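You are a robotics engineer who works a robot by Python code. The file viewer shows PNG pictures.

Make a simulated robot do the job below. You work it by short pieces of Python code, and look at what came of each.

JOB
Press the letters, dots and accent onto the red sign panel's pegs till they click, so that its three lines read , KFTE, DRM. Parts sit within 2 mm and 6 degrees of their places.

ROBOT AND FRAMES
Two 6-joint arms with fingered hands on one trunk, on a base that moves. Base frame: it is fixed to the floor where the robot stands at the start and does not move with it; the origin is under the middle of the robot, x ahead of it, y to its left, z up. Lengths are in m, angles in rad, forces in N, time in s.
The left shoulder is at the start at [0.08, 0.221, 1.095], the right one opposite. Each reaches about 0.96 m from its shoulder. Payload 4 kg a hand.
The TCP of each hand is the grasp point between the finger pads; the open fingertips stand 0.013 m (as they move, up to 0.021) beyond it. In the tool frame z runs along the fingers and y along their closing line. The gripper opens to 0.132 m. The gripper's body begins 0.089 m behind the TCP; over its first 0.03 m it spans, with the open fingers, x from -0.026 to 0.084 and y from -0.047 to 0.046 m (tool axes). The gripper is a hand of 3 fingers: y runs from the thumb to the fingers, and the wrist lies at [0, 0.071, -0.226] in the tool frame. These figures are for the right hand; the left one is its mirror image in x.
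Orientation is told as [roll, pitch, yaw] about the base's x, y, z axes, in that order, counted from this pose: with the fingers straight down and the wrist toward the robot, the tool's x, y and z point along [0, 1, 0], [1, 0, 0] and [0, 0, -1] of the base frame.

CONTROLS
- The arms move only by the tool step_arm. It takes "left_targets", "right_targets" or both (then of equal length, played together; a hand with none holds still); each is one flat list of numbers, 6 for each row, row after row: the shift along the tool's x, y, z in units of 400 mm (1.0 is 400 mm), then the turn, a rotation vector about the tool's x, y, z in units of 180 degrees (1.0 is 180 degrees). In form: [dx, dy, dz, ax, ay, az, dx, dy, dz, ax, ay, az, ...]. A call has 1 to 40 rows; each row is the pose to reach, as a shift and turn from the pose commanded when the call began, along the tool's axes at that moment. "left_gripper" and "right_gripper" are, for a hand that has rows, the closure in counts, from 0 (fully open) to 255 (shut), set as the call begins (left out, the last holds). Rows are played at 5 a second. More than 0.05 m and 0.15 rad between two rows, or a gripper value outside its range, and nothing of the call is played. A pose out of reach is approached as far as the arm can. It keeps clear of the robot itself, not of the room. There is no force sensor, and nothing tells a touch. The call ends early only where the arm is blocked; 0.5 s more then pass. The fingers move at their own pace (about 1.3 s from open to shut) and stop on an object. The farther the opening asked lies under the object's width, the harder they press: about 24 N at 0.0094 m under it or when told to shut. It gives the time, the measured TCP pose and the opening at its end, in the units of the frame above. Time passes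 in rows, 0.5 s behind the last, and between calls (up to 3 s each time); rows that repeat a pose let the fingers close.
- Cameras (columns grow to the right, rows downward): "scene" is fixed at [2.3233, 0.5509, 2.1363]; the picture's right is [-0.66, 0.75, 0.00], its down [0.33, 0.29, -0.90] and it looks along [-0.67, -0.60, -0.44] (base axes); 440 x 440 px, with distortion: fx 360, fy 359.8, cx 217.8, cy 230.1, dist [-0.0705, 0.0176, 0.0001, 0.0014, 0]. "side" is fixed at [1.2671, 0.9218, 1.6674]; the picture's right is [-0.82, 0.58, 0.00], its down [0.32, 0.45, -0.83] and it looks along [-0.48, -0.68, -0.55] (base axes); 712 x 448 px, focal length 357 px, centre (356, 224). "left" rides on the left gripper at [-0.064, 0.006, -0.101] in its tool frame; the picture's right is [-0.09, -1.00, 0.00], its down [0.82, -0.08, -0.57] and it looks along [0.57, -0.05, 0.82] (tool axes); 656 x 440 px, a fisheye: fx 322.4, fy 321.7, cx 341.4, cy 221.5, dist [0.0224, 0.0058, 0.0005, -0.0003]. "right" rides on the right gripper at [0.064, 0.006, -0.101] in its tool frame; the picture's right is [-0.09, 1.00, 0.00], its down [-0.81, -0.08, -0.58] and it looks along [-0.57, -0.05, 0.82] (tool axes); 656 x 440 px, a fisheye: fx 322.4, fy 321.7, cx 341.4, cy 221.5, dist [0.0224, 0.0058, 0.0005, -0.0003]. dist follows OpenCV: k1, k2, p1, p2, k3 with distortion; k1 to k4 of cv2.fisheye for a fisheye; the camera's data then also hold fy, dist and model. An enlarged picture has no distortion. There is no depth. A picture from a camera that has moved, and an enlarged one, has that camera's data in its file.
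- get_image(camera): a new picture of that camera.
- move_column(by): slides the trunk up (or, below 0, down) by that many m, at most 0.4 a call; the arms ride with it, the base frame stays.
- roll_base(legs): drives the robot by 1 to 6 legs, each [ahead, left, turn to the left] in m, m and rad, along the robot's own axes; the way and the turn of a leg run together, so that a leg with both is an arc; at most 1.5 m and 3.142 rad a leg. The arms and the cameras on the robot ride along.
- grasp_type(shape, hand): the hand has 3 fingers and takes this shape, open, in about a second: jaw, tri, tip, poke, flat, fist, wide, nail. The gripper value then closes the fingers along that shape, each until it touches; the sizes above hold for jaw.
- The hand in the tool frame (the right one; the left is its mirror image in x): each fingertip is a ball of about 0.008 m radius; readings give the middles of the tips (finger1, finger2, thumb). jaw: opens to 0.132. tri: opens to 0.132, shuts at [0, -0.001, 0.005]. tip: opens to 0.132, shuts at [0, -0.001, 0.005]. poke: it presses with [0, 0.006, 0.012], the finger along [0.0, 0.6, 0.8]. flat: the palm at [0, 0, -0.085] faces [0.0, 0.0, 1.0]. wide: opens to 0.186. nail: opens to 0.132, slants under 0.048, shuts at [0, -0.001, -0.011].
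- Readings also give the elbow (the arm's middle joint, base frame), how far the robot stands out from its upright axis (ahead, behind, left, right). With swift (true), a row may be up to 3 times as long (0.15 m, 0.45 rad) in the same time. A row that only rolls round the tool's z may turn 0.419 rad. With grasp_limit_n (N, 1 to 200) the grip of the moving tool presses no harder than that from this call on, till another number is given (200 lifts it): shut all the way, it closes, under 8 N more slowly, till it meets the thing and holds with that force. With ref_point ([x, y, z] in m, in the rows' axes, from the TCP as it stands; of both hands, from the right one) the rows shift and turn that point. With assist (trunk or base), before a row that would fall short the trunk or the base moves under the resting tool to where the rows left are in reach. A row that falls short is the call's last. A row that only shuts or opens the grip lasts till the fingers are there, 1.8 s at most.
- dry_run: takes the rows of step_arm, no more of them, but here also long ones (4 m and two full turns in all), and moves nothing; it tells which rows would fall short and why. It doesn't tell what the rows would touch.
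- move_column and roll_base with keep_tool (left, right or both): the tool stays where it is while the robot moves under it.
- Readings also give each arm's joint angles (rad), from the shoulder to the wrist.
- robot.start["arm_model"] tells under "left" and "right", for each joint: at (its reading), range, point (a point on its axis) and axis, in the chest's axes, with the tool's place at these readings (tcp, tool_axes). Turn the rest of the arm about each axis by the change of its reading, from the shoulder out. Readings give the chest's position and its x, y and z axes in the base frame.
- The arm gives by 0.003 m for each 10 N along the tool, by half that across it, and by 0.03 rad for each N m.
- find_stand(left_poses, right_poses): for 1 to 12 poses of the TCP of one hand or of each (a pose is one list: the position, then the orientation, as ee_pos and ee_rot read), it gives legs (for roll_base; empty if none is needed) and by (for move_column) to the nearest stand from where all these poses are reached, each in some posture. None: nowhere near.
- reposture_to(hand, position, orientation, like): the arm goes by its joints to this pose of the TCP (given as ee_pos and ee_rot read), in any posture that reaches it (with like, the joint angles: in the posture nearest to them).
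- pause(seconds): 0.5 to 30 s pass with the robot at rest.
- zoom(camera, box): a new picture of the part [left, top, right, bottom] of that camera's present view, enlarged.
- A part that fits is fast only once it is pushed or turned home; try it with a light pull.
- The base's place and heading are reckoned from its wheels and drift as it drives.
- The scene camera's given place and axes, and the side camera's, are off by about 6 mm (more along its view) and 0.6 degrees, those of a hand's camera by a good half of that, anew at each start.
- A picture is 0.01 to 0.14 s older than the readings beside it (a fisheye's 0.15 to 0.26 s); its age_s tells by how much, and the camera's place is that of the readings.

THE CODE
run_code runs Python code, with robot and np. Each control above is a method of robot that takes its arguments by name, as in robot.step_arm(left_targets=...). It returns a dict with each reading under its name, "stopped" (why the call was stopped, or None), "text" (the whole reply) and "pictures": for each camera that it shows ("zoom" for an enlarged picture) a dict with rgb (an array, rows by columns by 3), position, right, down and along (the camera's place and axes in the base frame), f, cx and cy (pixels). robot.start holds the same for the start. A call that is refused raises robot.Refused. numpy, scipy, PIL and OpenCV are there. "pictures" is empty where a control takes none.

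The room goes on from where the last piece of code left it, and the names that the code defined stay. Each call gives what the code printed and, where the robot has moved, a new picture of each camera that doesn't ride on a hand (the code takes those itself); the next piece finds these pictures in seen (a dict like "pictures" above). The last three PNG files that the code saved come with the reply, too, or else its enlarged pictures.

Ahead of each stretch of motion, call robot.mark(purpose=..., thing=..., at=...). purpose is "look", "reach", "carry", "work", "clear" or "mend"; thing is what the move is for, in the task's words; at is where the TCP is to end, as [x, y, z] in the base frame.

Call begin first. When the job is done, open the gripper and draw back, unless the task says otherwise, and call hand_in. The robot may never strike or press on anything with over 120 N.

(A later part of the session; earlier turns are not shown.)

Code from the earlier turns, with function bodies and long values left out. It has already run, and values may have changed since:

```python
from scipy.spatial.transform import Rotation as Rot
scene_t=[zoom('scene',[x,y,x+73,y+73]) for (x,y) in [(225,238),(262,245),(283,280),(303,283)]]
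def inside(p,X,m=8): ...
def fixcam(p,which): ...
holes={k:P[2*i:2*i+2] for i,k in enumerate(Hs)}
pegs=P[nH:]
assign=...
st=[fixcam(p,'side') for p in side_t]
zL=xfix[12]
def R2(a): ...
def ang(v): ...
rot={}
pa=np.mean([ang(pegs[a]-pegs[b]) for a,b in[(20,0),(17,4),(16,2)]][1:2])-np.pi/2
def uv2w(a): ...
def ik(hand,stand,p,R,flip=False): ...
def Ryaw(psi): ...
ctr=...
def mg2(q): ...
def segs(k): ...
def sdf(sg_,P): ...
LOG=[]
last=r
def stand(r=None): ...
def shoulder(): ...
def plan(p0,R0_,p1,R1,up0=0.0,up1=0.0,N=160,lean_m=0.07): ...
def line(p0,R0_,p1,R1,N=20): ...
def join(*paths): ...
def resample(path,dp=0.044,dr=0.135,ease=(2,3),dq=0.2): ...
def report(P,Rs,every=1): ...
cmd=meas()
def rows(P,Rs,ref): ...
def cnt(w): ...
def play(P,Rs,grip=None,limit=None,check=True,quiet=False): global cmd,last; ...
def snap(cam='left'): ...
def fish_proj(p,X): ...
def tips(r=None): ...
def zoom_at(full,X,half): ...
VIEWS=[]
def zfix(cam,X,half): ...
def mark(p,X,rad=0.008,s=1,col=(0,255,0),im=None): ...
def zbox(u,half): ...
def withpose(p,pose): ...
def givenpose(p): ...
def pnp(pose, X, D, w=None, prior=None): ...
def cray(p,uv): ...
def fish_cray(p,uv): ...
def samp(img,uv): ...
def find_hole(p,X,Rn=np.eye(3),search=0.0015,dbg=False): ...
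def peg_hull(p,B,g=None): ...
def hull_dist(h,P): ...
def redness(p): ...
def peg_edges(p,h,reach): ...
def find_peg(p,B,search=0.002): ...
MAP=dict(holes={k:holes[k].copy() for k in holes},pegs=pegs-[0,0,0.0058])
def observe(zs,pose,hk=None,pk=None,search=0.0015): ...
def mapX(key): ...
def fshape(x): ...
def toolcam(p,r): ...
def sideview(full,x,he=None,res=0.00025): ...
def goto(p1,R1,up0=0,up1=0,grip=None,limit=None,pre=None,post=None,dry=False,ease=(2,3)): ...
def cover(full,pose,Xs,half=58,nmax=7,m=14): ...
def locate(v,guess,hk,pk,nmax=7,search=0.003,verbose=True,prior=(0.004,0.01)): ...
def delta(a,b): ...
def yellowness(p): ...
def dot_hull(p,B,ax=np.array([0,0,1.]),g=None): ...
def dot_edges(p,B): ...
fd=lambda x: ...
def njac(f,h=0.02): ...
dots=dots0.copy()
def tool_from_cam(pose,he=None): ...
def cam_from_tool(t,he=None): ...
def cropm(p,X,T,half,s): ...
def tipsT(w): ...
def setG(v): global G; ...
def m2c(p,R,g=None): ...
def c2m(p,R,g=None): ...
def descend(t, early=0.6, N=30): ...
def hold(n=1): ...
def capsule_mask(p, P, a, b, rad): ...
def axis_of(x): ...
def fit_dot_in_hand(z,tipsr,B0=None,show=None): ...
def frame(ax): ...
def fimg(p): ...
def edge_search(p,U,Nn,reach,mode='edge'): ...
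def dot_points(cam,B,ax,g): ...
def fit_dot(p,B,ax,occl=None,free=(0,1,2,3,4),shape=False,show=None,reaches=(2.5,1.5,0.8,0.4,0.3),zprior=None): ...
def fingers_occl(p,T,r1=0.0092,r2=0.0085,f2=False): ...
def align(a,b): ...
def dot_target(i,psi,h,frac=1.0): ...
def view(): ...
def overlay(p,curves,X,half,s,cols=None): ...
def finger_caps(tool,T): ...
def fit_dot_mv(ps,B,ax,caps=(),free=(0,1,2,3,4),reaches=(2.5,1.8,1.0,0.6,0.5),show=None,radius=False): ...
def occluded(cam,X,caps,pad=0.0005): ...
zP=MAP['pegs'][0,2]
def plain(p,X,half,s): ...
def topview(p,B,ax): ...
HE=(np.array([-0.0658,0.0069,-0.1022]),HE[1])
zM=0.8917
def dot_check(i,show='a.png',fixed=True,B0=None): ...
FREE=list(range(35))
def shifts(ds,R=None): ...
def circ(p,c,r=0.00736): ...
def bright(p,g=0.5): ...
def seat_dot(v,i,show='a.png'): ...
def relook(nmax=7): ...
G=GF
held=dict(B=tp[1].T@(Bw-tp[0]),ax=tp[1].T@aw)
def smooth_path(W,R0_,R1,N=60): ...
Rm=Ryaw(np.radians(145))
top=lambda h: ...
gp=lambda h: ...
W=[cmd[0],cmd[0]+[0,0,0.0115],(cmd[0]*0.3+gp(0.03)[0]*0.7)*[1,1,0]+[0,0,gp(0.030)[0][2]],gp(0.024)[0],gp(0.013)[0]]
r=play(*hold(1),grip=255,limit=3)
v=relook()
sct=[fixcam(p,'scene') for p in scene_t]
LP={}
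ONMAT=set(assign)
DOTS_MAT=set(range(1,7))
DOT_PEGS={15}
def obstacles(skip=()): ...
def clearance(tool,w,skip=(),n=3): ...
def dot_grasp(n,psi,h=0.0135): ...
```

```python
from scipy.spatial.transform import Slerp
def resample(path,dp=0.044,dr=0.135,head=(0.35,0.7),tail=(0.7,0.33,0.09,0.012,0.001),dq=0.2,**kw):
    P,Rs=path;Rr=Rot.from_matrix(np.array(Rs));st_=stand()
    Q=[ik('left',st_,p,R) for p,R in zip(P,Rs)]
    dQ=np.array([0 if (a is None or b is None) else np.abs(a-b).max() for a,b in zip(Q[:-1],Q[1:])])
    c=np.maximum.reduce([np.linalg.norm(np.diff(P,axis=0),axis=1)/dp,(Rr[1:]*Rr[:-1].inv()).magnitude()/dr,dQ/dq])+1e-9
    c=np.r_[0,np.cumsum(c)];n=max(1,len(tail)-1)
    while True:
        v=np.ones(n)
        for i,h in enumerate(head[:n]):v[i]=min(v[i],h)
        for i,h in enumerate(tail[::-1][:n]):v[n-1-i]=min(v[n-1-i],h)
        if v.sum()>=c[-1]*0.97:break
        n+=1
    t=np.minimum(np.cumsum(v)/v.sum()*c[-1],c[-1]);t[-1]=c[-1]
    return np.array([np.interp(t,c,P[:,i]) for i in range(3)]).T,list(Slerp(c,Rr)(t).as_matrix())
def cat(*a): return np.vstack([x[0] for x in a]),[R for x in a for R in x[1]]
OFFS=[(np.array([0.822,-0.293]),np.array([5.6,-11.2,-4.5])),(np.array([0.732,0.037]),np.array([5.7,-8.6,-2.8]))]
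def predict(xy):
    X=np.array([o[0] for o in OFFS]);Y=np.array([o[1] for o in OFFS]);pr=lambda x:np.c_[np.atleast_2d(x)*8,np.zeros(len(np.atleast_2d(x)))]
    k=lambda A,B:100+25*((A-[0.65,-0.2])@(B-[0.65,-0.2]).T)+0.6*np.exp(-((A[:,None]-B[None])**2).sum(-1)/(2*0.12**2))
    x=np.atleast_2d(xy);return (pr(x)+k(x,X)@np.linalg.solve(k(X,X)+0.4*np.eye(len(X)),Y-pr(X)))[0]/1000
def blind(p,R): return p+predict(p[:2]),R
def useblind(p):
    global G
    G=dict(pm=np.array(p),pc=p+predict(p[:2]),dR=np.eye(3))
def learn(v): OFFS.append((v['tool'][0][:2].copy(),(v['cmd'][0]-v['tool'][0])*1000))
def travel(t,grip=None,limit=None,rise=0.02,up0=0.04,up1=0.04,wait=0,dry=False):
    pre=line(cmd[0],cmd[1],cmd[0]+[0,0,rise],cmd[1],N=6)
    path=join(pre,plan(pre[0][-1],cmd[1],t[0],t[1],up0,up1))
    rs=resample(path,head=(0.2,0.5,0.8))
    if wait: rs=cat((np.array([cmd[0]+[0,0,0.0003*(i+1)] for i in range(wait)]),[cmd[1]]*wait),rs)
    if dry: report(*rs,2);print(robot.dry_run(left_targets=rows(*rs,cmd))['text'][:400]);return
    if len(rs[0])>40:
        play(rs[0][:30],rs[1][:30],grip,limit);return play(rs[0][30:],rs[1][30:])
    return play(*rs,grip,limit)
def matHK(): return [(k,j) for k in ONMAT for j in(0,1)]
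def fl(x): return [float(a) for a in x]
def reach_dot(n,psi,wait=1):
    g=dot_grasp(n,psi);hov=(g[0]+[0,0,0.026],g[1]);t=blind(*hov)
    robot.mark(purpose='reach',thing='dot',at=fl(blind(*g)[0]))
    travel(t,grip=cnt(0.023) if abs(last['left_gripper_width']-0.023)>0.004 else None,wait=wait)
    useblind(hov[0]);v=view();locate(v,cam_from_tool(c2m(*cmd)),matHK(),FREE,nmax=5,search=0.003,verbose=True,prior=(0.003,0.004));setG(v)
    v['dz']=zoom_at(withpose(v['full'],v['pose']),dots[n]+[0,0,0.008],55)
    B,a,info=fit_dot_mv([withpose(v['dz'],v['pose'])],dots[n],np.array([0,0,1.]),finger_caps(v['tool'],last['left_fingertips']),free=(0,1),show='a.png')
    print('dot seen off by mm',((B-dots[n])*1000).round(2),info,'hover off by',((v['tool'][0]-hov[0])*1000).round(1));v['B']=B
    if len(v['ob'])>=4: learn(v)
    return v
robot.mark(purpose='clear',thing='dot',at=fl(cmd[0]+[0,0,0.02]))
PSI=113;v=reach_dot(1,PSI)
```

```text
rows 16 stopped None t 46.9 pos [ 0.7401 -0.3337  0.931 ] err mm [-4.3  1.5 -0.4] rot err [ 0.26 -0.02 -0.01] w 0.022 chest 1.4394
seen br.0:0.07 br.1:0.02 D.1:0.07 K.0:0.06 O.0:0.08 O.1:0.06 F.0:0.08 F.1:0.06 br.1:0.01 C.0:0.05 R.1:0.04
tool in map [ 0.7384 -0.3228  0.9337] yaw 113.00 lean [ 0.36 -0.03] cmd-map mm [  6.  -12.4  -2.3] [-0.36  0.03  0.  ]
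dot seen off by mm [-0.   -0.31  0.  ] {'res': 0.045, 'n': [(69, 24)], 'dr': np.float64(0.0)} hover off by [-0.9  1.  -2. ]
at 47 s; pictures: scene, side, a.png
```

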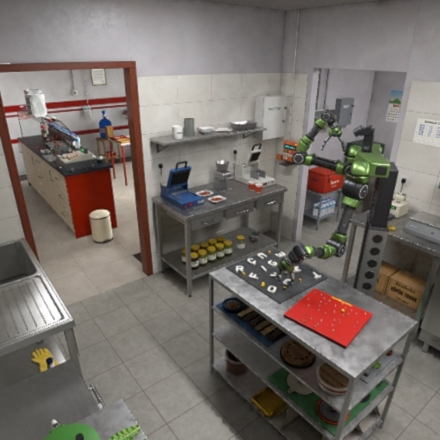

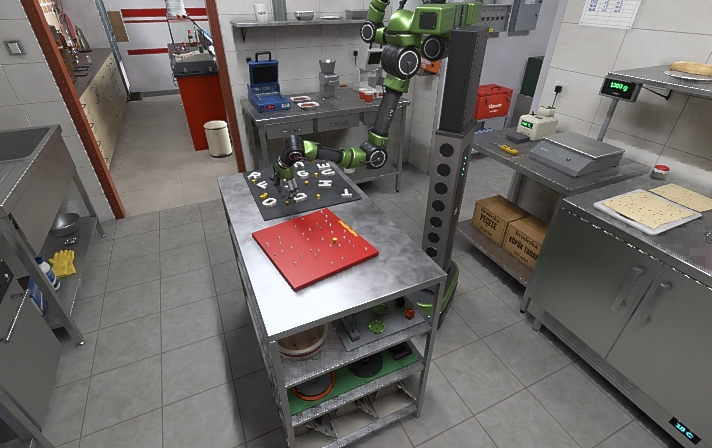

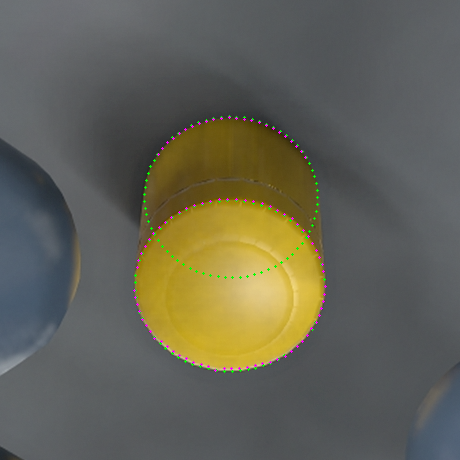

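```python
OFFS.pop(0)
def grasp_dot(n,psi,v,h=0.013):
    global held
    dots[n,:2]=v['B'][:2];t=m2c(*dot_grasp(n,psi,h))
    play(*resample(descend(t),dp=0.014,head=(0.6,),tail=(0.5,0.1)),quiet=True)
    r=play(*hold(1),grip=255,limit=4);DOTS_MAT.discard(n)
    w=view();w['dz']=zbox((345,195),55);tool=(np.zeros(3),np.eye(3))
    B,a,info=fit_dot_mv([withpose(w['dz'],HE)],np.array([0,0.002,h+0.0045]),np.array([0,0.03,-1.]),finger_caps(tool,r['left_fingertips']),show='a.png')
    print('tips',r['left_fingertips'],'dot in tool',(B*1000).round(2),a.round(3),info);held=dict(B=B,ax=a)
grasp_dot(1,PSI,v)
```

```text
rows 1 stopped None t 49.4 pos [ 0.7417 -0.3372  0.9082] err mm [-3.6 -0.7  1.3] rot err [-0.14  0.13  0.1 ] w 0.0048 chest 1.4394
tips [[-0.0118, 0.01, 0.0054], [0.0122, 0.0098, 0.0047], [-0.0009, -0.0111, 0.0041]] dot in tool [-0.7   2.01 18.9 ] [-0.018  0.049 -0.999] {'res': 0.042, 'n': [(44, 11)], 'dr': np.float64(0.0)}
at 49 s; pictures: scene, side, a.png
```

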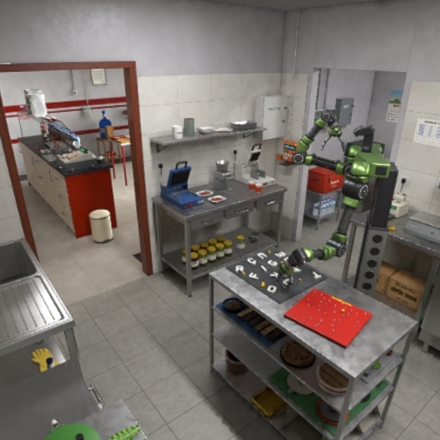

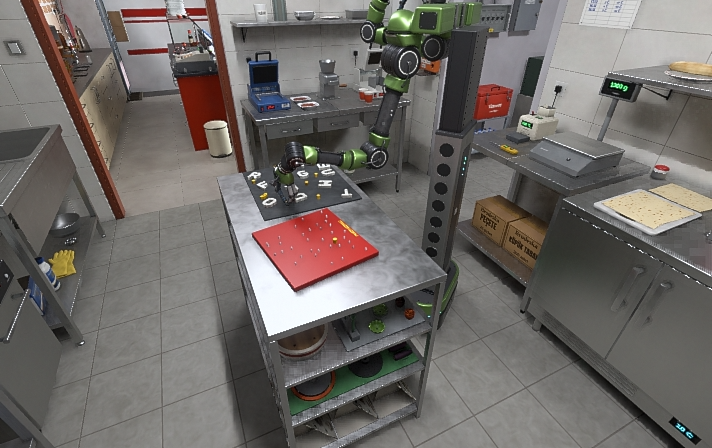

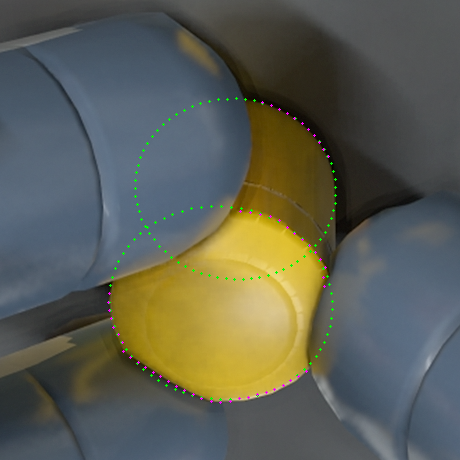

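```python
def carry_dot(i,psi,h=0.017):
    global held
    hov=dot_target(i,psi,h);t=blind(*hov)
    print('clear',clearance(dot_target(i,psi,0.002),0.023,[('p',i)],2))
    robot.mark(purpose='carry',thing='dot',at=fl(t[0]-[0,0,h]))
    travel(t,rise=0.025,up0=0.04,up1=0.045)
    useblind(hov[0]);FREE.remove(i)
    v,out=dot_check(i);learn(v);tp=v['tool']
    Bw=(out['hand'][0]+out['all'][0])/2;aw=(out['hand'][1]+out['all'][1])/2;aw/=np.linalg.norm(aw)
    held=dict(B=tp[1].T@(Bw-tp[0]),ax=tp[1].T@aw);v['rel']=Bw-MAP['pegs'][i];v['dis']=np.linalg.norm((out['hand'][0]-out['all'][0])[:2])
    return v
v=carry_dot(17,127)
```

```text
clear [(2.1, ('D', 15), 'th'), (5.4, ('p', 18), 'th')]
rows 15 stopped None t 52.5 pos [0.7351 0.0569 0.9372] err mm [-2.2 -0.6 -0.4] rot err [-0.09  0.09 -0.05] w 0.0045 chest 1.4386
tool in map [0.732  0.0651 0.9391] yaw 126.86 lean [2.79 0.97] cmd-map mm [ 5.3 -7.6 -1.5] [ 0.09 -0.11  0.14]
hand rel peg [ 0.97 -0.55 16.48] [0.001 0.019 1.   ] in tool [-1.33  1.93 18.13] {'res': 0.027, 'n': [(45, 14)], 'dr': np.float64(0.0)}
all rel peg [ 1.08 -0.48 16.75] [0.002 0.023 1.   ] in tool [-1.46  1.94 17.86] {'res': 0.03, 'n': [(45, 14), (39, 18), (44, 32)], 'dr': np.float64(0.0)}
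pegs seen 12 tips [[-0.0122, 0.0112, 0.0047], [0.0122, 0.0099, 0.0058], [-0.0009, -0.0111, 0.0041]]
at 53 s; pictures: scene, side, a.png
```

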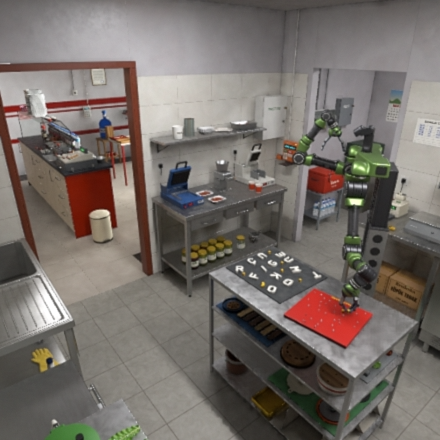

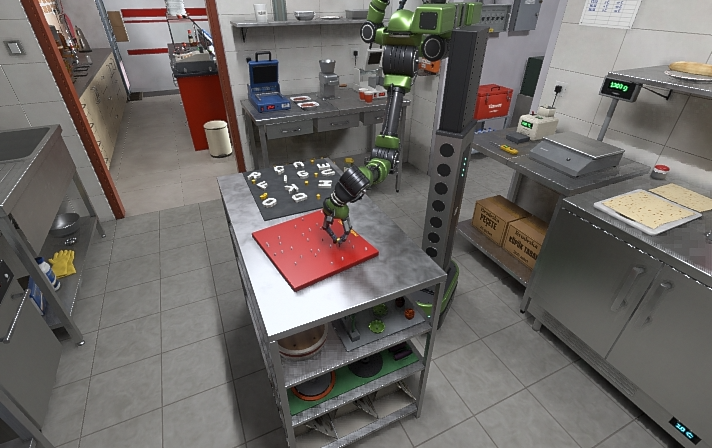

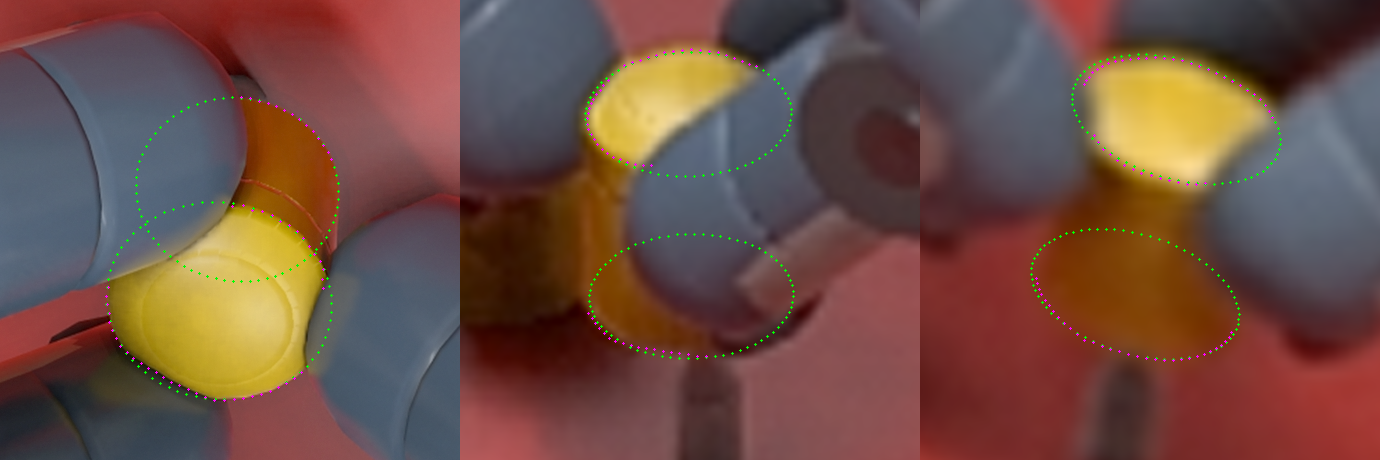

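```python
def lower_dot(i,psi,h=0.003):
    t=m2c(*dot_target(i,psi,h));d=t[0]-cmd[0];rv=Rot.from_matrix(t[1]@cmd[1].T).as_rotvec()
    fr=[(0.8,0.12),(1,0.3),(1,0.6),(1,0.9),(1,1.0)]
    play(np.array([cmd[0]+d*[a,a,b] for a,b in fr]),[Rot.from_rotvec(rv*a).as_matrix()@cmd[1] for a,b in fr],quiet=True)
    Gs=dict(G);v=view();v['dz']=zbox((345,195),55);tool=(np.zeros(3),np.eye(3))
    B,a,info=fit_dot_mv([withpose(v['dz'],HE)],held['B'],held['ax'],finger_caps(tool,last['left_fingertips']),show='a.png')
    print('in hand moved mm',((B-held['B'])*1000).round(2),a.round(3),info)
    return abs((B-held['B'])[2])<0.0025 and info['n'][0][0]>25
def seat_rel(v,i,show='b.png'):
    Bq=MAP['pegs'][i];v['side']=zfix('side',Bq,37);v['scene']=zfix('scene',Bq,36)
    v['dz']=zoom_at(withpose(v['full'],v['pose']),Bq+[0,0,0.012],55)
    caps=finger_caps(v['tool'],v['r']['left_fingertips']);ps=[withpose(v['dz'],v['pose']),v['side'],v['scene']];z=[]
    for nm,q,fr in(('hand z',ps[:1],(2,)),('fixed z',ps[1:],(2,)),('all',ps,(0,1,2,3,4))):
        B,a,info=fit_dot_mv(q,Bq+[0,0,0.0008],np.array([0,0,1.]),caps,free=fr,show=show if nm=='all' else None,reaches=(1.5,1.0,0.6,0.5))
        print(nm,((B-Bq)*1000).round(2),a.round(3),info);z.append((B-Bq)[2]*1000)
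    return z
def press_dot(i,psi):
    Rm=Ryaw(np.radians(psi));th_=np.array([0,-0.0200,0.0038]);Pq=MAP['pegs'][i]
    top=lambda h:m2c(Pq+[0,0,h]-Rm@th_,Rm)[0];gp=lambda h:m2c(Pq+[0,0,h+0.0045]-Rm@[0,0.002,0],Rm)[0];Rc=m2c(Pq,Rm)[1]
    c=cmd[0];mix=lambda a,b,f,z:np.r_[(a*(1-f)+b*f)[:2],z]
    P_=[c+[0,0,0.0002],c+[0,0,0.001],mix(c,top(0),0,top(0.024)[2]),mix(c,top(0),0.15,top(0.032)[2]),mix(c,top(0),0.65,top(0.034)[2]),top(0.032),top(0.0275),top(0.023),top(0.0198),top(0.019),top(0.0195),top(0.026),mix(top(0),gp(0),0.2,top(0.032)[2]),mix(top(0),gp(0),0.75,top(0.032)[2]),gp(0.026),gp(0.017),gp(0.0132),gp(0.0125)]
    rv=Rot.from_matrix(Rc@cmd[1].T).as_rotvec();Rs_=[Rot.from_rotvec(rv*np.clip((n-1)/4,0,1)).as_matrix()@cmd[1] for n in range(len(P_))]
    robot.mark(purpose='work',thing='dot',at=fl(top(0.0267)))
    play(np.array(P_),Rs_,grip=cnt(0.023),quiet=True)
def pull_dot(i):
    robot.mark(purpose='work',thing='dot',at=fl(cmd[0]+[0,0,0.004]))
    play(*shifts([(0,0,0),(0,0,1.5),(0,0,3.5),(0,0,4.3),(0,0,4.5)]),grip=255,limit=3)
    Gs=dict(G);v=relook(5);z=seat_rel(v,i);DOT_PEGS.add(i);return z
print(lower_dot(17,127))
```

```text
in hand moved mm [ 0.72 -0.33 -0.23] [-0.078  0.085 -0.993] {'res': 0.025, 'n': [(45, 14)], 'dr': np.float64(0.0)}
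True
at 54 s; pictures: scene, side, a.png
```

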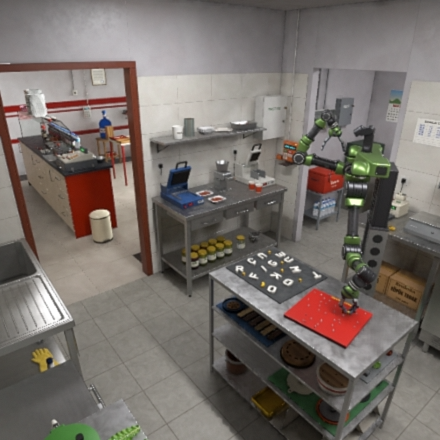

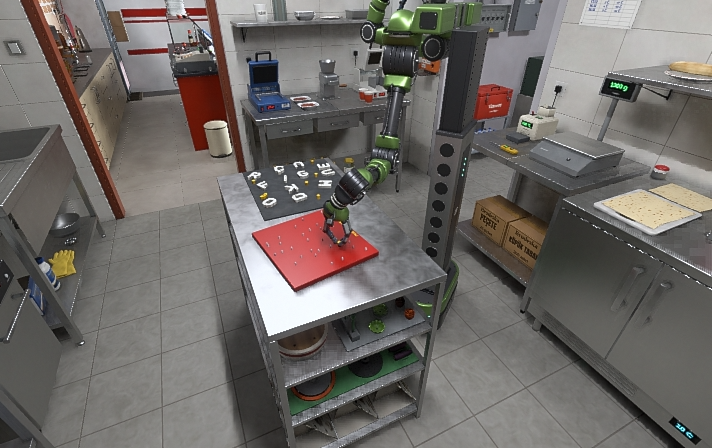

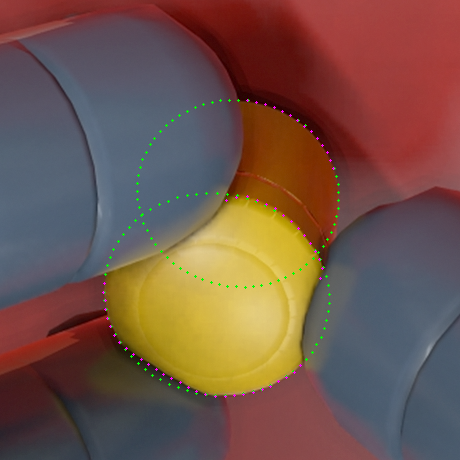

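```python
press_dot(17,127)
vq=view();vq['dz']=zbox((345,195),55)
B,a,info=fit_dot_mv([withpose(vq['dz'],HE)],np.array([0,0.002,0.0175]),np.array([0,0,-1.]),finger_caps((np.zeros(3),np.eye(3)),last['left_fingertips']),show='a.png');print(B*1000,a,info,last['left_fingertips'])
if info['n'][0][0]>50 and abs(B[0])<0.003 and abs(B[1]-0.002)<0.003: z=pull_dot(17)
```

```text
[-0.38    1.7495 21.5211] [-0.0304 -0.0006 -0.9995] {'res': 0.013, 'n': [(68, 25)], 'dr': np.float64(0.0)} [[-0.0122, 0.0186, 0.0054], [0.0117, 0.0206, 0.0054], [0.0003, -0.0211, 0.0041]]
rows 5 stopped None t 60.5 pos [0.7343 0.0594 0.927 ] err mm [-2.8 -0.3  2.4] rot err [ 0.31 -0.23 -0.11] w 0.0026 chest 1.4387
tool in map [0.7315 0.0681 0.9285] yaw 127.04 lean [ 0.41 -0.41] cmd-map mm [ 5.6 -8.5 -3.9] [-0.33  0.3   0.1 ]
pegs seen 5 tips [[-0.0125, 0.007, 0.0051], [0.0118, 0.0098, 0.0043], [0.0, -0.0104, 0.0038]]
hand z [0.   0.   0.03] [0. 0. 1.] {'res': 0.053, 'n': [(17, 5)], 'dr': np.float64(0.0)}
fixed z [0.   0.   0.63] [0. 0. 1.] {'res': 0.064, 'n': [(7, 32), (21, 32)], 'dr': np.float64(0.0)}
all [0.26 0.35 1.01] [0.02 0.   1.  ] {'res': 0.063, 'n': [(18, 4), (9, 32), (22, 32)], 'dr': np.float64(0.0)}
at 60 s; pictures: scene, side, a.png, b.png
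```

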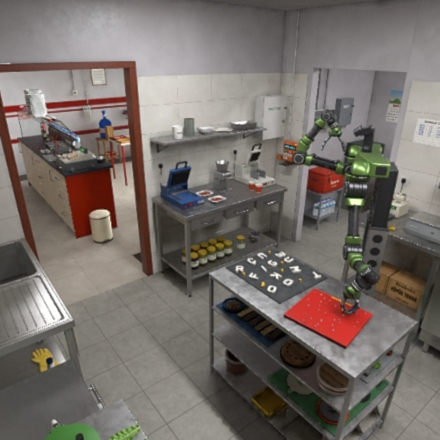

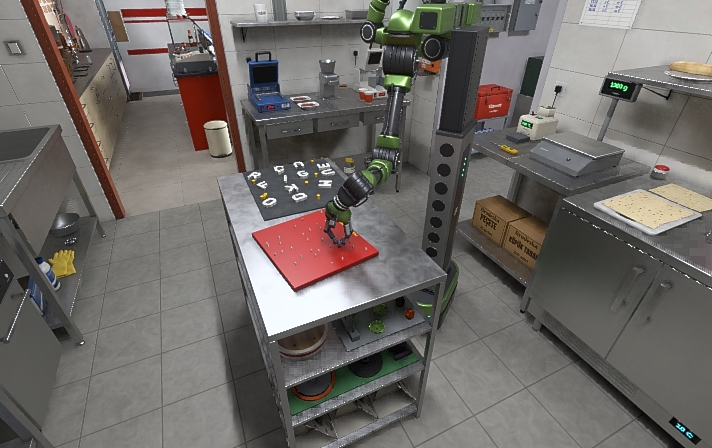

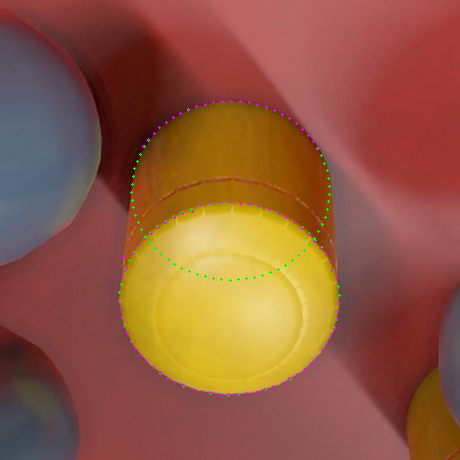

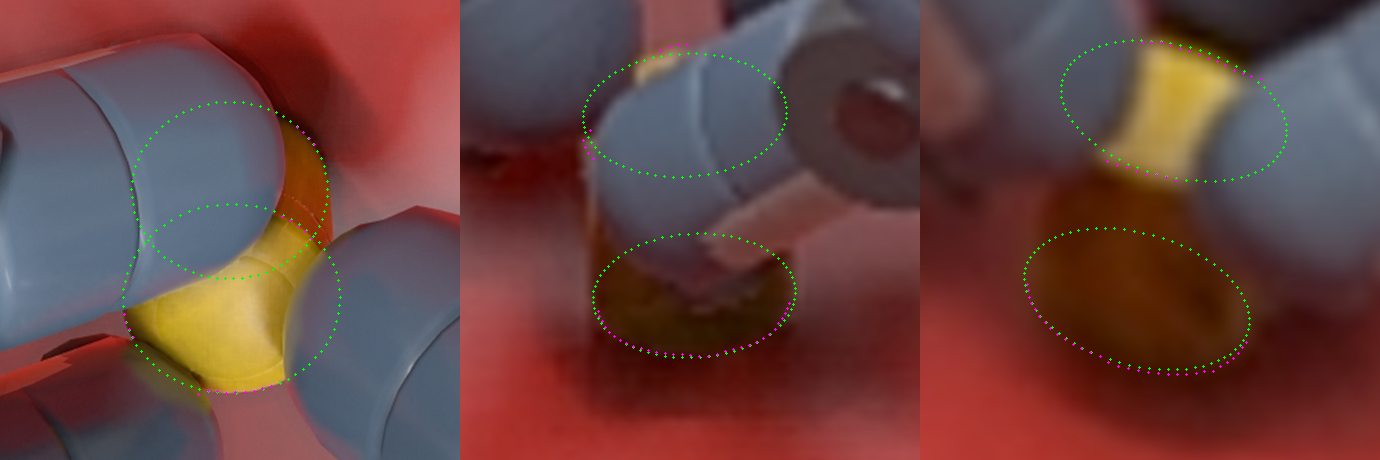

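```python
def press_dot(i,psi):
    Rm=Ryaw(np.radians(psi));th_=np.array([0,-0.0205,0.0038]);Pq=MAP['pegs'][i]
    top=lambda h:m2c(Pq+[0,0,h]-Rm@th_,Rm)[0];gp=lambda h:m2c(Pq+[0,0,h+0.0045]-Rm@[0,0.002,0],Rm)[0];Rc=m2c(Pq,Rm)[1]
    c=cmd[0];mix=lambda a,b,f,z:np.r_[(a*(1-f)+b*f)[:2],z]
    P_=[c+[0,0,0.0002],c+[0,0,0.001],mix(c,top(0),0,top(0.024)[2]),mix(c,top(0),0.15,top(0.032)[2]),mix(c,top(0),0.65,top(0.034)[2]),top(0.032),top(0.027),top(0.022),top(0.0188),top(0.018),top(0.0185),top(0.025),mix(top(0),gp(0),0.2,top(0.032)[2]),mix(top(0),gp(0),0.75,top(0.032)[2]),gp(0.026),gp(0.016),gp(0.0118),gp(0.011)]
    rv=Rot.from_matrix(Rc@cmd[1].T).as_rotvec();Rs_=[Rot.from_rotvec(rv*np.clip((n-1)/4,0,1)).as_matrix()@cmd[1] for n in range(len(P_))]
    robot.mark(purpose='work',thing='dot',at=fl(top(0.0267)))
    play(np.array(P_),Rs_,grip=cnt(0.023),quiet=True)
def fetch_dot(n,psi,i,psip):
    v=reach_dot(n,psi)
    assert np.linalg.norm(v['B']-dots[n])<0.003
    grasp_dot(n,psi,v)
    assert abs(held['B'][2]-0.018)<0.004 and abs(held['ax'][2])>0.985
    return carry_dot(i,psip)
def seat_dot_all(i,psi,v):
    assert v['dis']<0.001 and v['rel'][2]>0.0125
    assert lower_dot(i,psi)
    press_dot(i,psi)
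    vq=view();vq['dz']=zbox((345,195),55)
    B,a,info=fit_dot_mv([withpose(vq['dz'],HE)],np.array([0,0.002,0.0175]),np.array([0,0,-1.]),finger_caps((np.zeros(3),np.eye(3)),last['left_fingertips']),show='a.png');print('before pull',B*1000,a,info)
    assert info['n'][0][0]>50 and abs(B[0])<0.003 and abs(B[1]-0.002)<0.003
    return pull_dot(i)
v=fetch_dot(2,120,4,160)
```

```text
rows 16 stopped None t 65.2 pos [ 0.6079 -0.3054  0.9349] err mm [-1.3  2.8  1.5] rot err [-0.07 -0.11 -0.02] w 0.0231 chest 1.4398
seen I.0:0.06 I.1:0.05 K.0:0.07 K.1:0.06 D.0:0.11 M.0:0.06 M.1:0.06 D.1:0.03
tool in map [ 0.6044 -0.2959  0.9365] yaw 119.93 lean [-0.11  0.  ] cmd-map mm [  4.8 -12.2  -3.2] [ 0.11 -0.    0.07]
dot seen off by mm [0.24 0.07 0.  ] {'res': 0.044, 'n': [(69, 25)], 'dr': np.float64(0.0)} hover off by [0.  0.3 0.8]
rows 1 stopped None t 67.6 pos [ 0.6057 -0.3055  0.9095] err mm [-3.7  2.9  3.5] rot err [-0.18 -0.1  -0.09] w 0.006 chest 1.4398
tips [[-0.0114, 0.0097, 0.0047], [0.0124, 0.011, 0.0064], [-0.0005, -0.0118, 0.0041]] dot in tool [ 0.24  1.02 18.45] [-0.026  0.018 -0.999] {'res': 0.028, 'n': [(42, 12)], 'dr': np.float64(0.0)}
clear [(9.7, ('p', 2), 'f2'), (9.8, ('p', 5), 'f1')]
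rows 12 stopped None t 70.3 pos [ 0.7322 -0.103   0.9394] err mm [-1.8 -0.1  1.8] rot err [ 0.08  0.08 -0.04] w 0.0057 chest 1.4408
tool in map [ 0.7281 -0.0943  0.9402] yaw 159.86 lean [1.88 0.53] cmd-map mm [ 5.9 -8.5 -2.7] [-0.12 -0.07  0.14]
hand rel peg [-1.05 -0.64 17.21] [-0.004 -0.024  1.   ] in tool [-0.07  1.92 18.46] {'res': 0.019, 'n': [(44, 10)], 'dr': np.float64(0.0)}
all rel peg [-0.9  -0.52 17.74] [-0.007 -0.009  1.   ] in tool [-0.25  1.83 17.94] {'res': 0.046, 'n': [(43, 10), (40, 28), (43, 27)], 'dr': np.float64(0.0)}
pegs seen 8 tips [[-0.0114, 0.0097, 0.0047], [0.0121, 0.0112, 0.005], [-0.0005, -0.0118, 0.0041]]
at 70 s; pictures: scene, side, a.png
```

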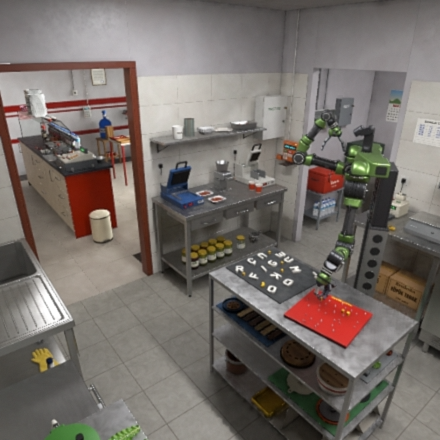

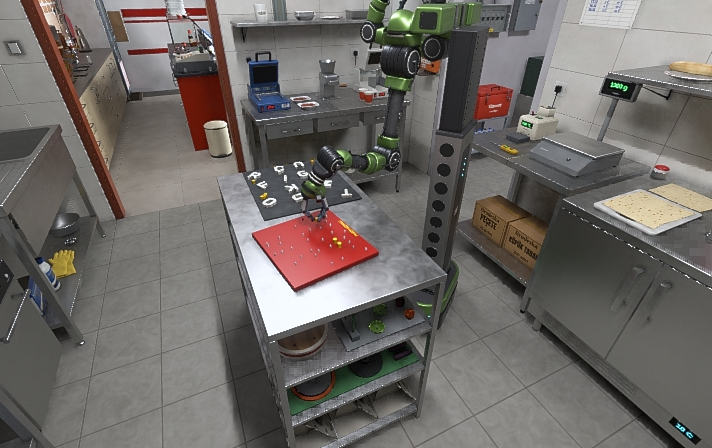

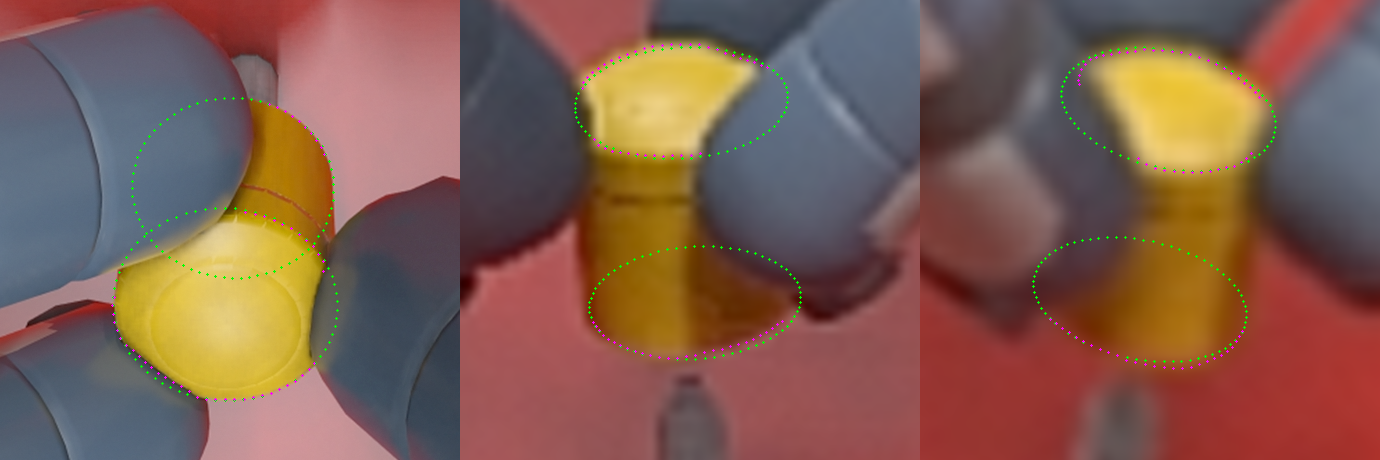

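```python
z=seat_dot_all(4,160,v)
```

```text
in hand moved mm [0.42 0.5  0.01] [-0.03   0.001 -1.   ] {'res': 0.023, 'n': [(42, 8)], 'dr': np.float64(0.0)}
before pull [ 0.3136  3.8563 16.9809] [-0.0132  0.0048 -0.9999] {'res': 0.016, 'n': [(70, 26)], 'dr': np.float64(0.0)}
rows 5 stopped None t 78.3 pos [ 0.7333 -0.0997  0.9216] err mm [-1.7  1.9 -0.4] rot err [ 0.11  0.2  -0.23] w 0.0033 chest 1.4408
tool in map [ 0.7306 -0.0933  0.9225] yaw 159.88 lean [-0.04  0.21] cmd-map mm [ 4.4 -8.3 -0.5] [-0.08 -0.28  0.26]
pegs seen 5 tips [[-0.0123, 0.0107, 0.005], [0.0125, 0.0127, 0.0064], [0.0006, -0.0112, 0.0036]]
hand z [ 0.    0.   -0.52] [0. 0. 1.] {'res': 0.061, 'n': [(49, 9)], 'dr': np.float64(0.0)}
fixed z [0.   0.   0.36] [0. 0. 1.] {'res': 0.04, 'n': [(46, 23), (50, 26)], 'dr': np.float64(0.0)}
all [0.33 0.35 0.75] [-0.004  0.035  0.999] {'res': 0.054, 'n': [(47, 10), (47, 24), (50, 25)], 'dr': np.float64(0.0)}
at 78 s; pictures: scene, side, a.png, b.png
```

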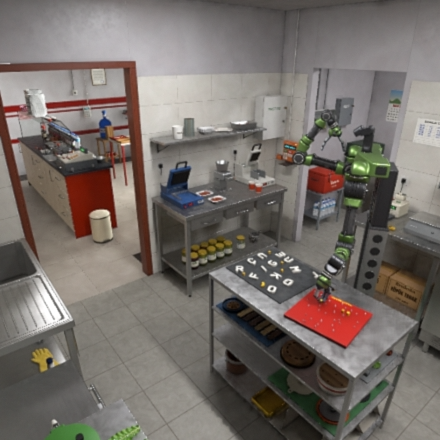

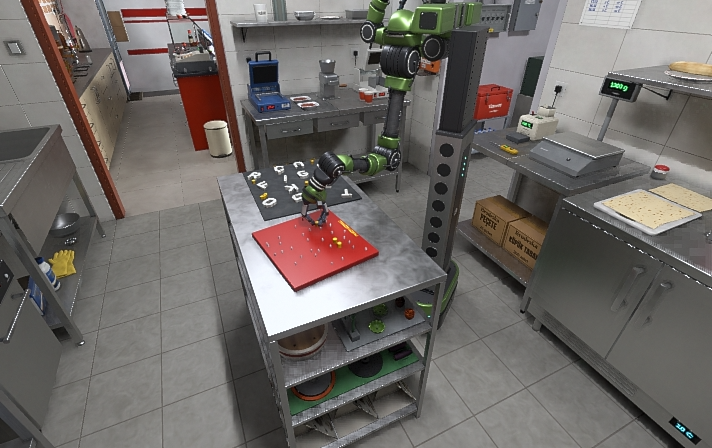

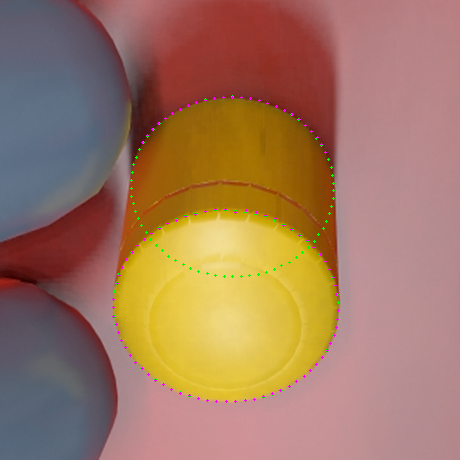

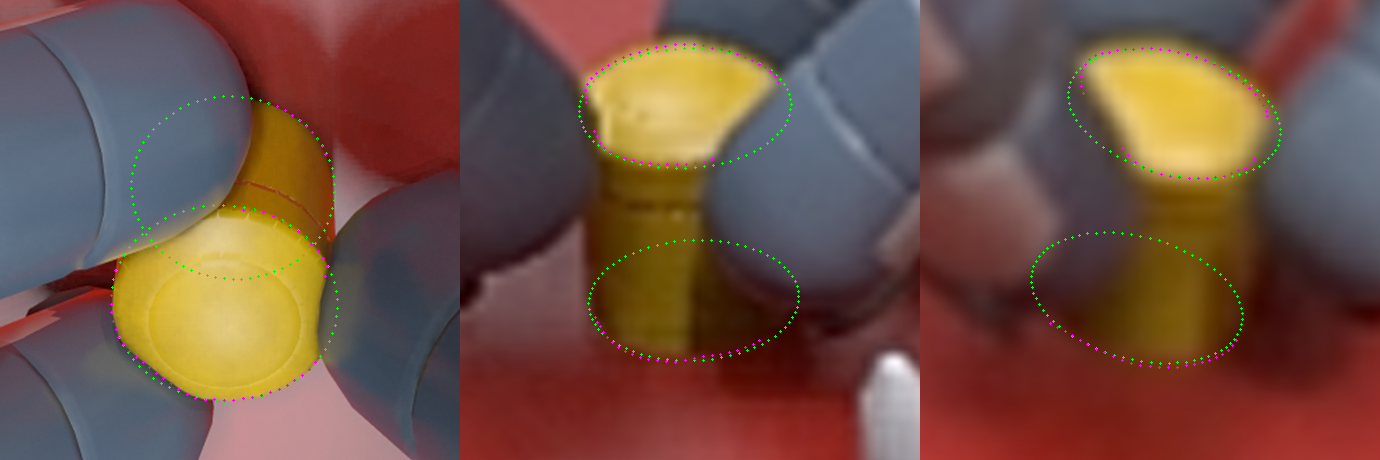

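```python
v=fetch_dot(3,105,5,148)
z=seat_dot_all(5,148,v)
```

```text
rows 16 stopped None t 82.7 pos [ 0.5868 -0.4542  0.9344] err mm [-0.7 -0.4  1.8] rot err [0.22 0.06 0.14] w 0.0212 chest 1.4403
seen I.0:0.01 I.1:0.01 K.1:0.03 G.1:0.08 U2.0:0.07 U2.1:0.05
tool in map [ 0.5852 -0.4428  0.9358] yaw 104.92 lean [0.06 0.03] cmd-map mm [  2.3 -11.   -3.2] [-0.06 -0.03  0.08]
dot seen off by mm [ 0.41 -0.48  0.  ] {'res': 0.046, 'n': [(64, 25)], 'dr': np.float64(0.0)} hover off by [ 2.4 -2.6  0.1]
rows 1 stopped None t 84.8 pos [ 0.5832 -0.4511  0.9064] err mm [-2.3  0.6  0.4] rot err [0.28 0.09 0.06] w 0.0024 chest 1.4403
tips [[-0.0118, 0.0106, 0.0061], [0.0114, 0.0104, 0.0059], [0.0001, -0.0105, 0.0055]] dot in tool [-0.62  2.08 17.63] [-0.029  0.027 -0.999] {'res': 0.027, 'n': [(51, 11)], 'dr': np.float64(0.0)}
clear [(9.4, ('p', 3), 'f2'), (10.0, ('p', 8), 'th')]
rows 16 stopped None t 88.1 pos [ 0.7339 -0.0733  0.9384] err mm [-1.2  0.4  1.8] rot err [-0.06  0.07 -0.14] w 0.0047 chest 1.4392
tool in map [ 0.7312 -0.0654  0.9393] yaw 147.81 lean [2.13 0.54] cmd-map mm [ 3.9 -8.2 -2.7] [ 0.11 -0.15  0.19]
hand rel peg [ 1.4  -1.17 18.01] [-0.002  0.052  0.999] in tool [ 0.09  2.13 16.71] {'res': 0.032, 'n': [(49, 12)], 'dr': np.float64(0.0)}
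all rel peg [ 1.4  -1.08 18.07] [-0.002  0.05   0.999] in tool [ 0.01  2.18 16.65] {'res': 0.042, 'n': [(50, 12), (46, 19), (52, 29)], 'dr': np.float64(0.0)}
pegs seen 9 tips [[-0.0118, 0.0106, 0.0061], [0.0127, 0.0104, 0.005], [0.0009, -0.0106, 0.004]]
in hand moved mm [-0.2  -0.28 -0.82] [-0.083  0.077 -0.994] {'res': 0.023, 'n': [(50, 13)], 'dr': np.float64(0.0)}
before pull [ 0.647   0.5916 15.4821] [-0.02   -0.0008 -0.9998] {'res': 0.02, 'n': [(69, 26)], 'dr': np.float64(0.0)}
rows 5 stopped None t 96.1 pos [ 0.7315 -0.0704  0.923 ] err mm [-1.9  1.5  1. ] rot err [ 0.14  0.13 -0.14] w 0.0034 chest 1.4398
tool in map [ 0.7285 -0.0619  0.9217] yaw 147.89 lean [0.18 0.05] cmd-map mm [ 4.9 -9.9  0.3] [-0.06 -0.21  0.3 ]
pegs seen 7 tips [[-0.0121, 0.0079, 0.0049], [0.0121, 0.0087, 0.0058], [-0.0001, -0.0145, 0.0051]]
hand z [ 0.    0.   -0.58] [0. 0. 1.] {'res': 0.053, 'n': [(56, 9)], 'dr': np.float64(0.0)}
fixed z [0.   0.   0.32] [0. 0. 1.] {'res': 0.047, 'n': [(54, 18), (70, 26)], 'dr': np.float64(0.0)}
all [0.22 0.59 0.72] [0.004 0.02  1.   ] {'res': 0.054, 'n': [(54, 9), (53, 18), (63, 26)], 'dr': np.float64(0.0)}
at 96 s; pictures: scene, side, a.png, b.png
```

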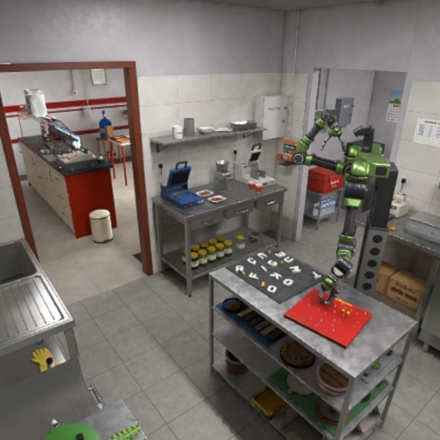

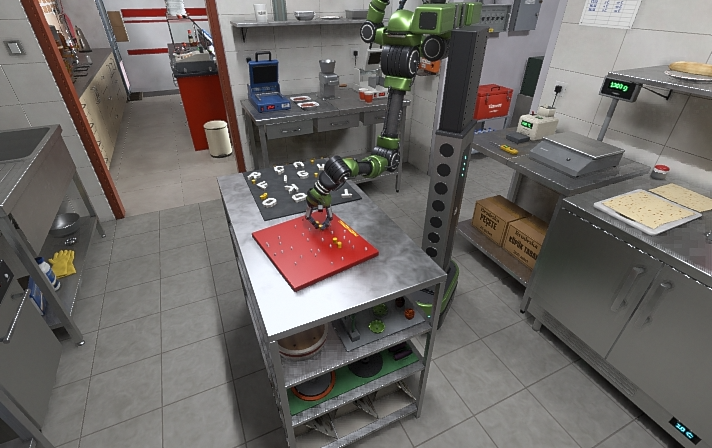

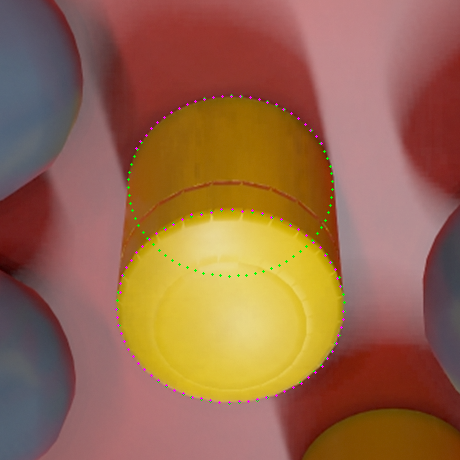

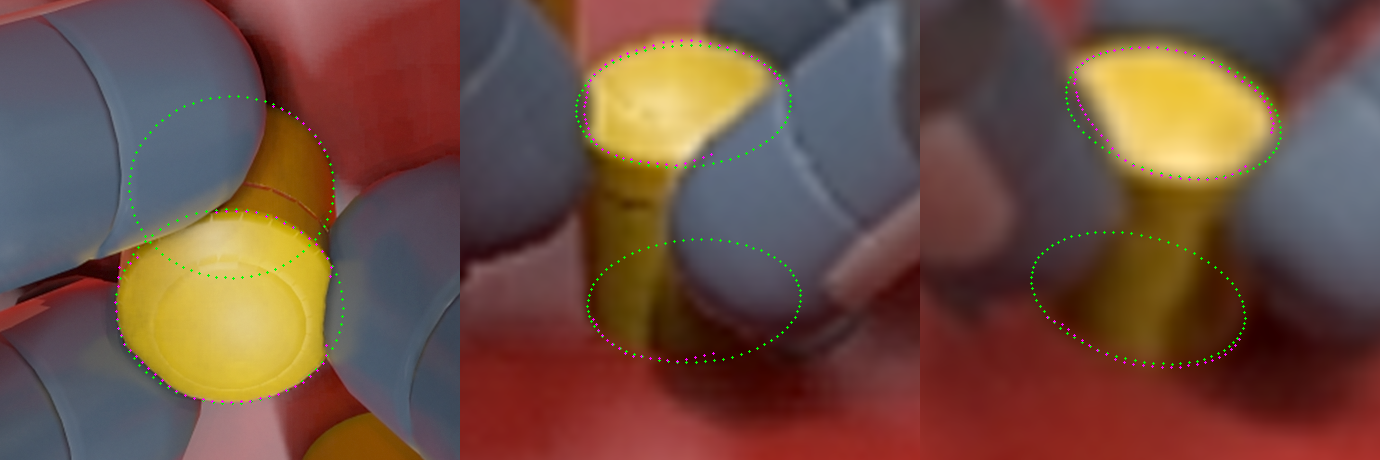

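```python
v=fetch_dot(4,78,24,144)
z=seat_dot_all(24,144,v)
```

```text
rows 18 stopped None t 101.1 pos [ 0.4993 -0.5035  0.9341] err mm [-3.   1.   1.8] rot err [ 0.05 -0.3  -0.14] w 0.0232 chest 1.4397
seen G.0:0.13 G.1:0.05 M.0:0.03 M.1:0.09 U2.0:0.14 U2.1:0.12 U1.0:0.16 U1.1:0.02
tool in map [ 0.4987 -0.4911  0.9353] yaw 78.18 lean [ 0.1 -0.3] cmd-map mm [  3.6 -13.4  -3. ] [-0.1   0.3  -0.18]
dot seen off by mm [ 0.08 -0.5   0.  ] {'res': 0.083, 'n': [(69, 24)], 'dr': np.float64(0.0)} hover off by [-1.6  1.7 -0.4]
rows 1 stopped None t 103.6 pos [ 0.5029 -0.5047  0.9088] err mm [-1.1  2.   2.6] rot err [-0.18 -0.24 -0.07] w 0.0036 chest 1.4398
tips [[-0.0118, 0.0074, 0.0046], [0.0123, 0.0135, 0.0054], [0.0001, -0.0095, 0.0033]] dot in tool [ 0.76  2.06 14.51] [-0.158  0.046 -0.986] {'res': 0.045, 'n': [(40, 6)], 'dr': np.float64(0.0)}
clear [(3.7, ('p', 23), 'f1'), (4.5, ('p', 25), 'f1')]
rows 20 stopped None t 108.4 pos [0.8334 0.0255 0.9368] err mm [ 0.8 -0.6  3. ] rot err [-0.09 -0.15 -0.17] w 0.0033 chest 1.4397
tool in map [0.8293 0.035  0.937 ] yaw 143.79 lean [ 8.84 -3.24] cmd-map mm [ 3.3 -8.9 -3.2] [0.05 0.   0.21]
hand rel peg [ 1.79  0.61 13.33] [-0.103 -0.101  0.99 ] in tool [ 2.31  2.44 19.07] {'res': 0.03, 'n': [(34, 4)], 'dr': np.float64(0.0)}
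all rel peg [ 2.23  0.35 16.5 ] [-0.051  0.023  0.998] in tool [ 1.76  2.08 15.94] {'res': 0.071, 'n': [(32, 6), (27, 15), (35, 27)], 'dr': np.float64(0.0)}
pegs seen 14 tips [[-0.0118, 0.0074, 0.0046], [0.0123, 0.0135, 0.0054], [0.0001, -0.0095, 0.0033]]
in hand moved mm [-2.33 -1.41  1.26] [ 0.153  0.164 -0.975] {'res': 0.026, 'n': [(34, 10)], 'dr': np.float64(0.0)}
before pull [-3.6148 -0.0415 17.4166] [-0.0184  0.001  -0.9998] {'res': 0.016, 'n': [(70, 25)], 'dr': np.float64(0.0)}
Traceback (most recent call last):
  File "code69", line 2, in <module>
    z=seat_dot_all(24,144,v)
  File "code66", line 22, in seat_dot_all
    assert info['n'][0][0]>50 and abs(B[0])<0.003 and abs(B[1]-0.002)<0.003
           ^^^^^^^^^^^^^^^^^^^^^^^^^^^^^^^^^^^^^^^^^^^^^^^^^^^^^^^^^^^^^^^^
AssertionError
at 114 s; pictures: scene, side, a.png
```

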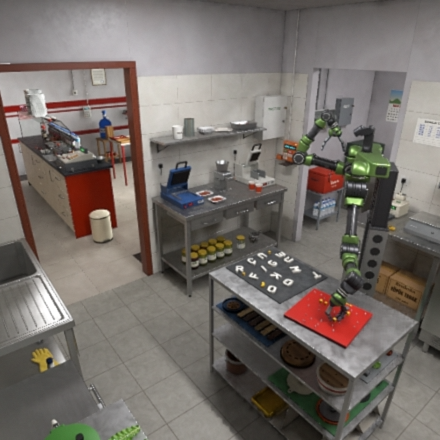

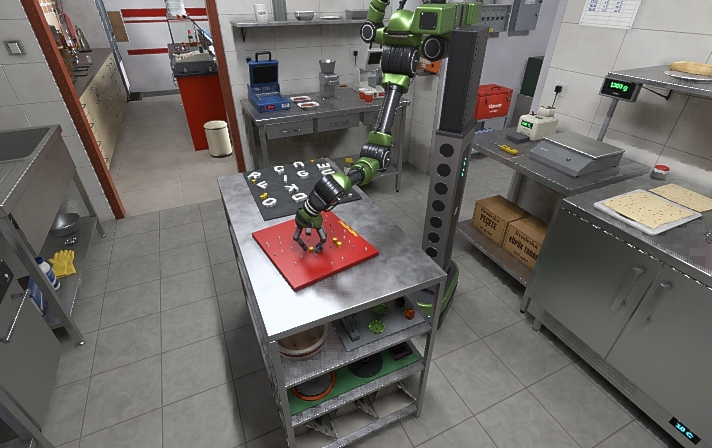

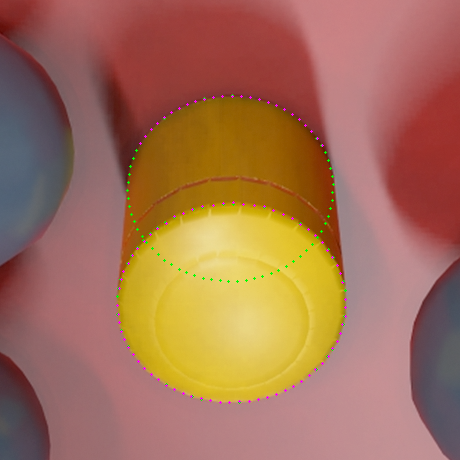

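```python
v=relook();z=seat_rel(v,24)
print('dot in tool',v['tool'][1].T@(MAP['pegs'][24]-v['tool'][0])*1000)
print([(np.round((l[1]-l[0][0])*1000,1)) for l in LOG[-4:]])
```

```text
tool in map [0.8232 0.0342 0.9223] yaw 144.00 lean [ 0.   -0.02] cmd-map mm [ 7.  -7.3 -5.4] [0.05 0.03 0.22]
pegs seen 12 tips [[-0.0128, 0.0192, 0.0045], [0.011, 0.0195, 0.0048], [0.0005, -0.0209, 0.0052]]
hand z [ 0.    0.   -0.26] [0. 0. 1.] {'res': 0.046, 'n': [(69, 25)], 'dr': np.float64(0.0)}
fixed z [0.   0.   0.43] [0. 0. 1.] {'res': 0.044, 'n': [(70, 32), (70, 31)], 'dr': np.float64(0.0)}
all [0.13 0.34 0.74] [0.013 0.016 1.   ] {'res': 0.04, 'n': [(69, 25), (70, 31), (70, 32)], 'dr': np.float64(0.0)}
dot in tool [-3.4856 -0.1059 17.6647]
[array([-1.1,  2. ,  2.6]), array([ 0.8, -0.6,  3. ]), array([-1.8,  1.4,  2.4]), array([-2.8, -0.2,  1.9])]
at 114 s; pictures: b.png
```

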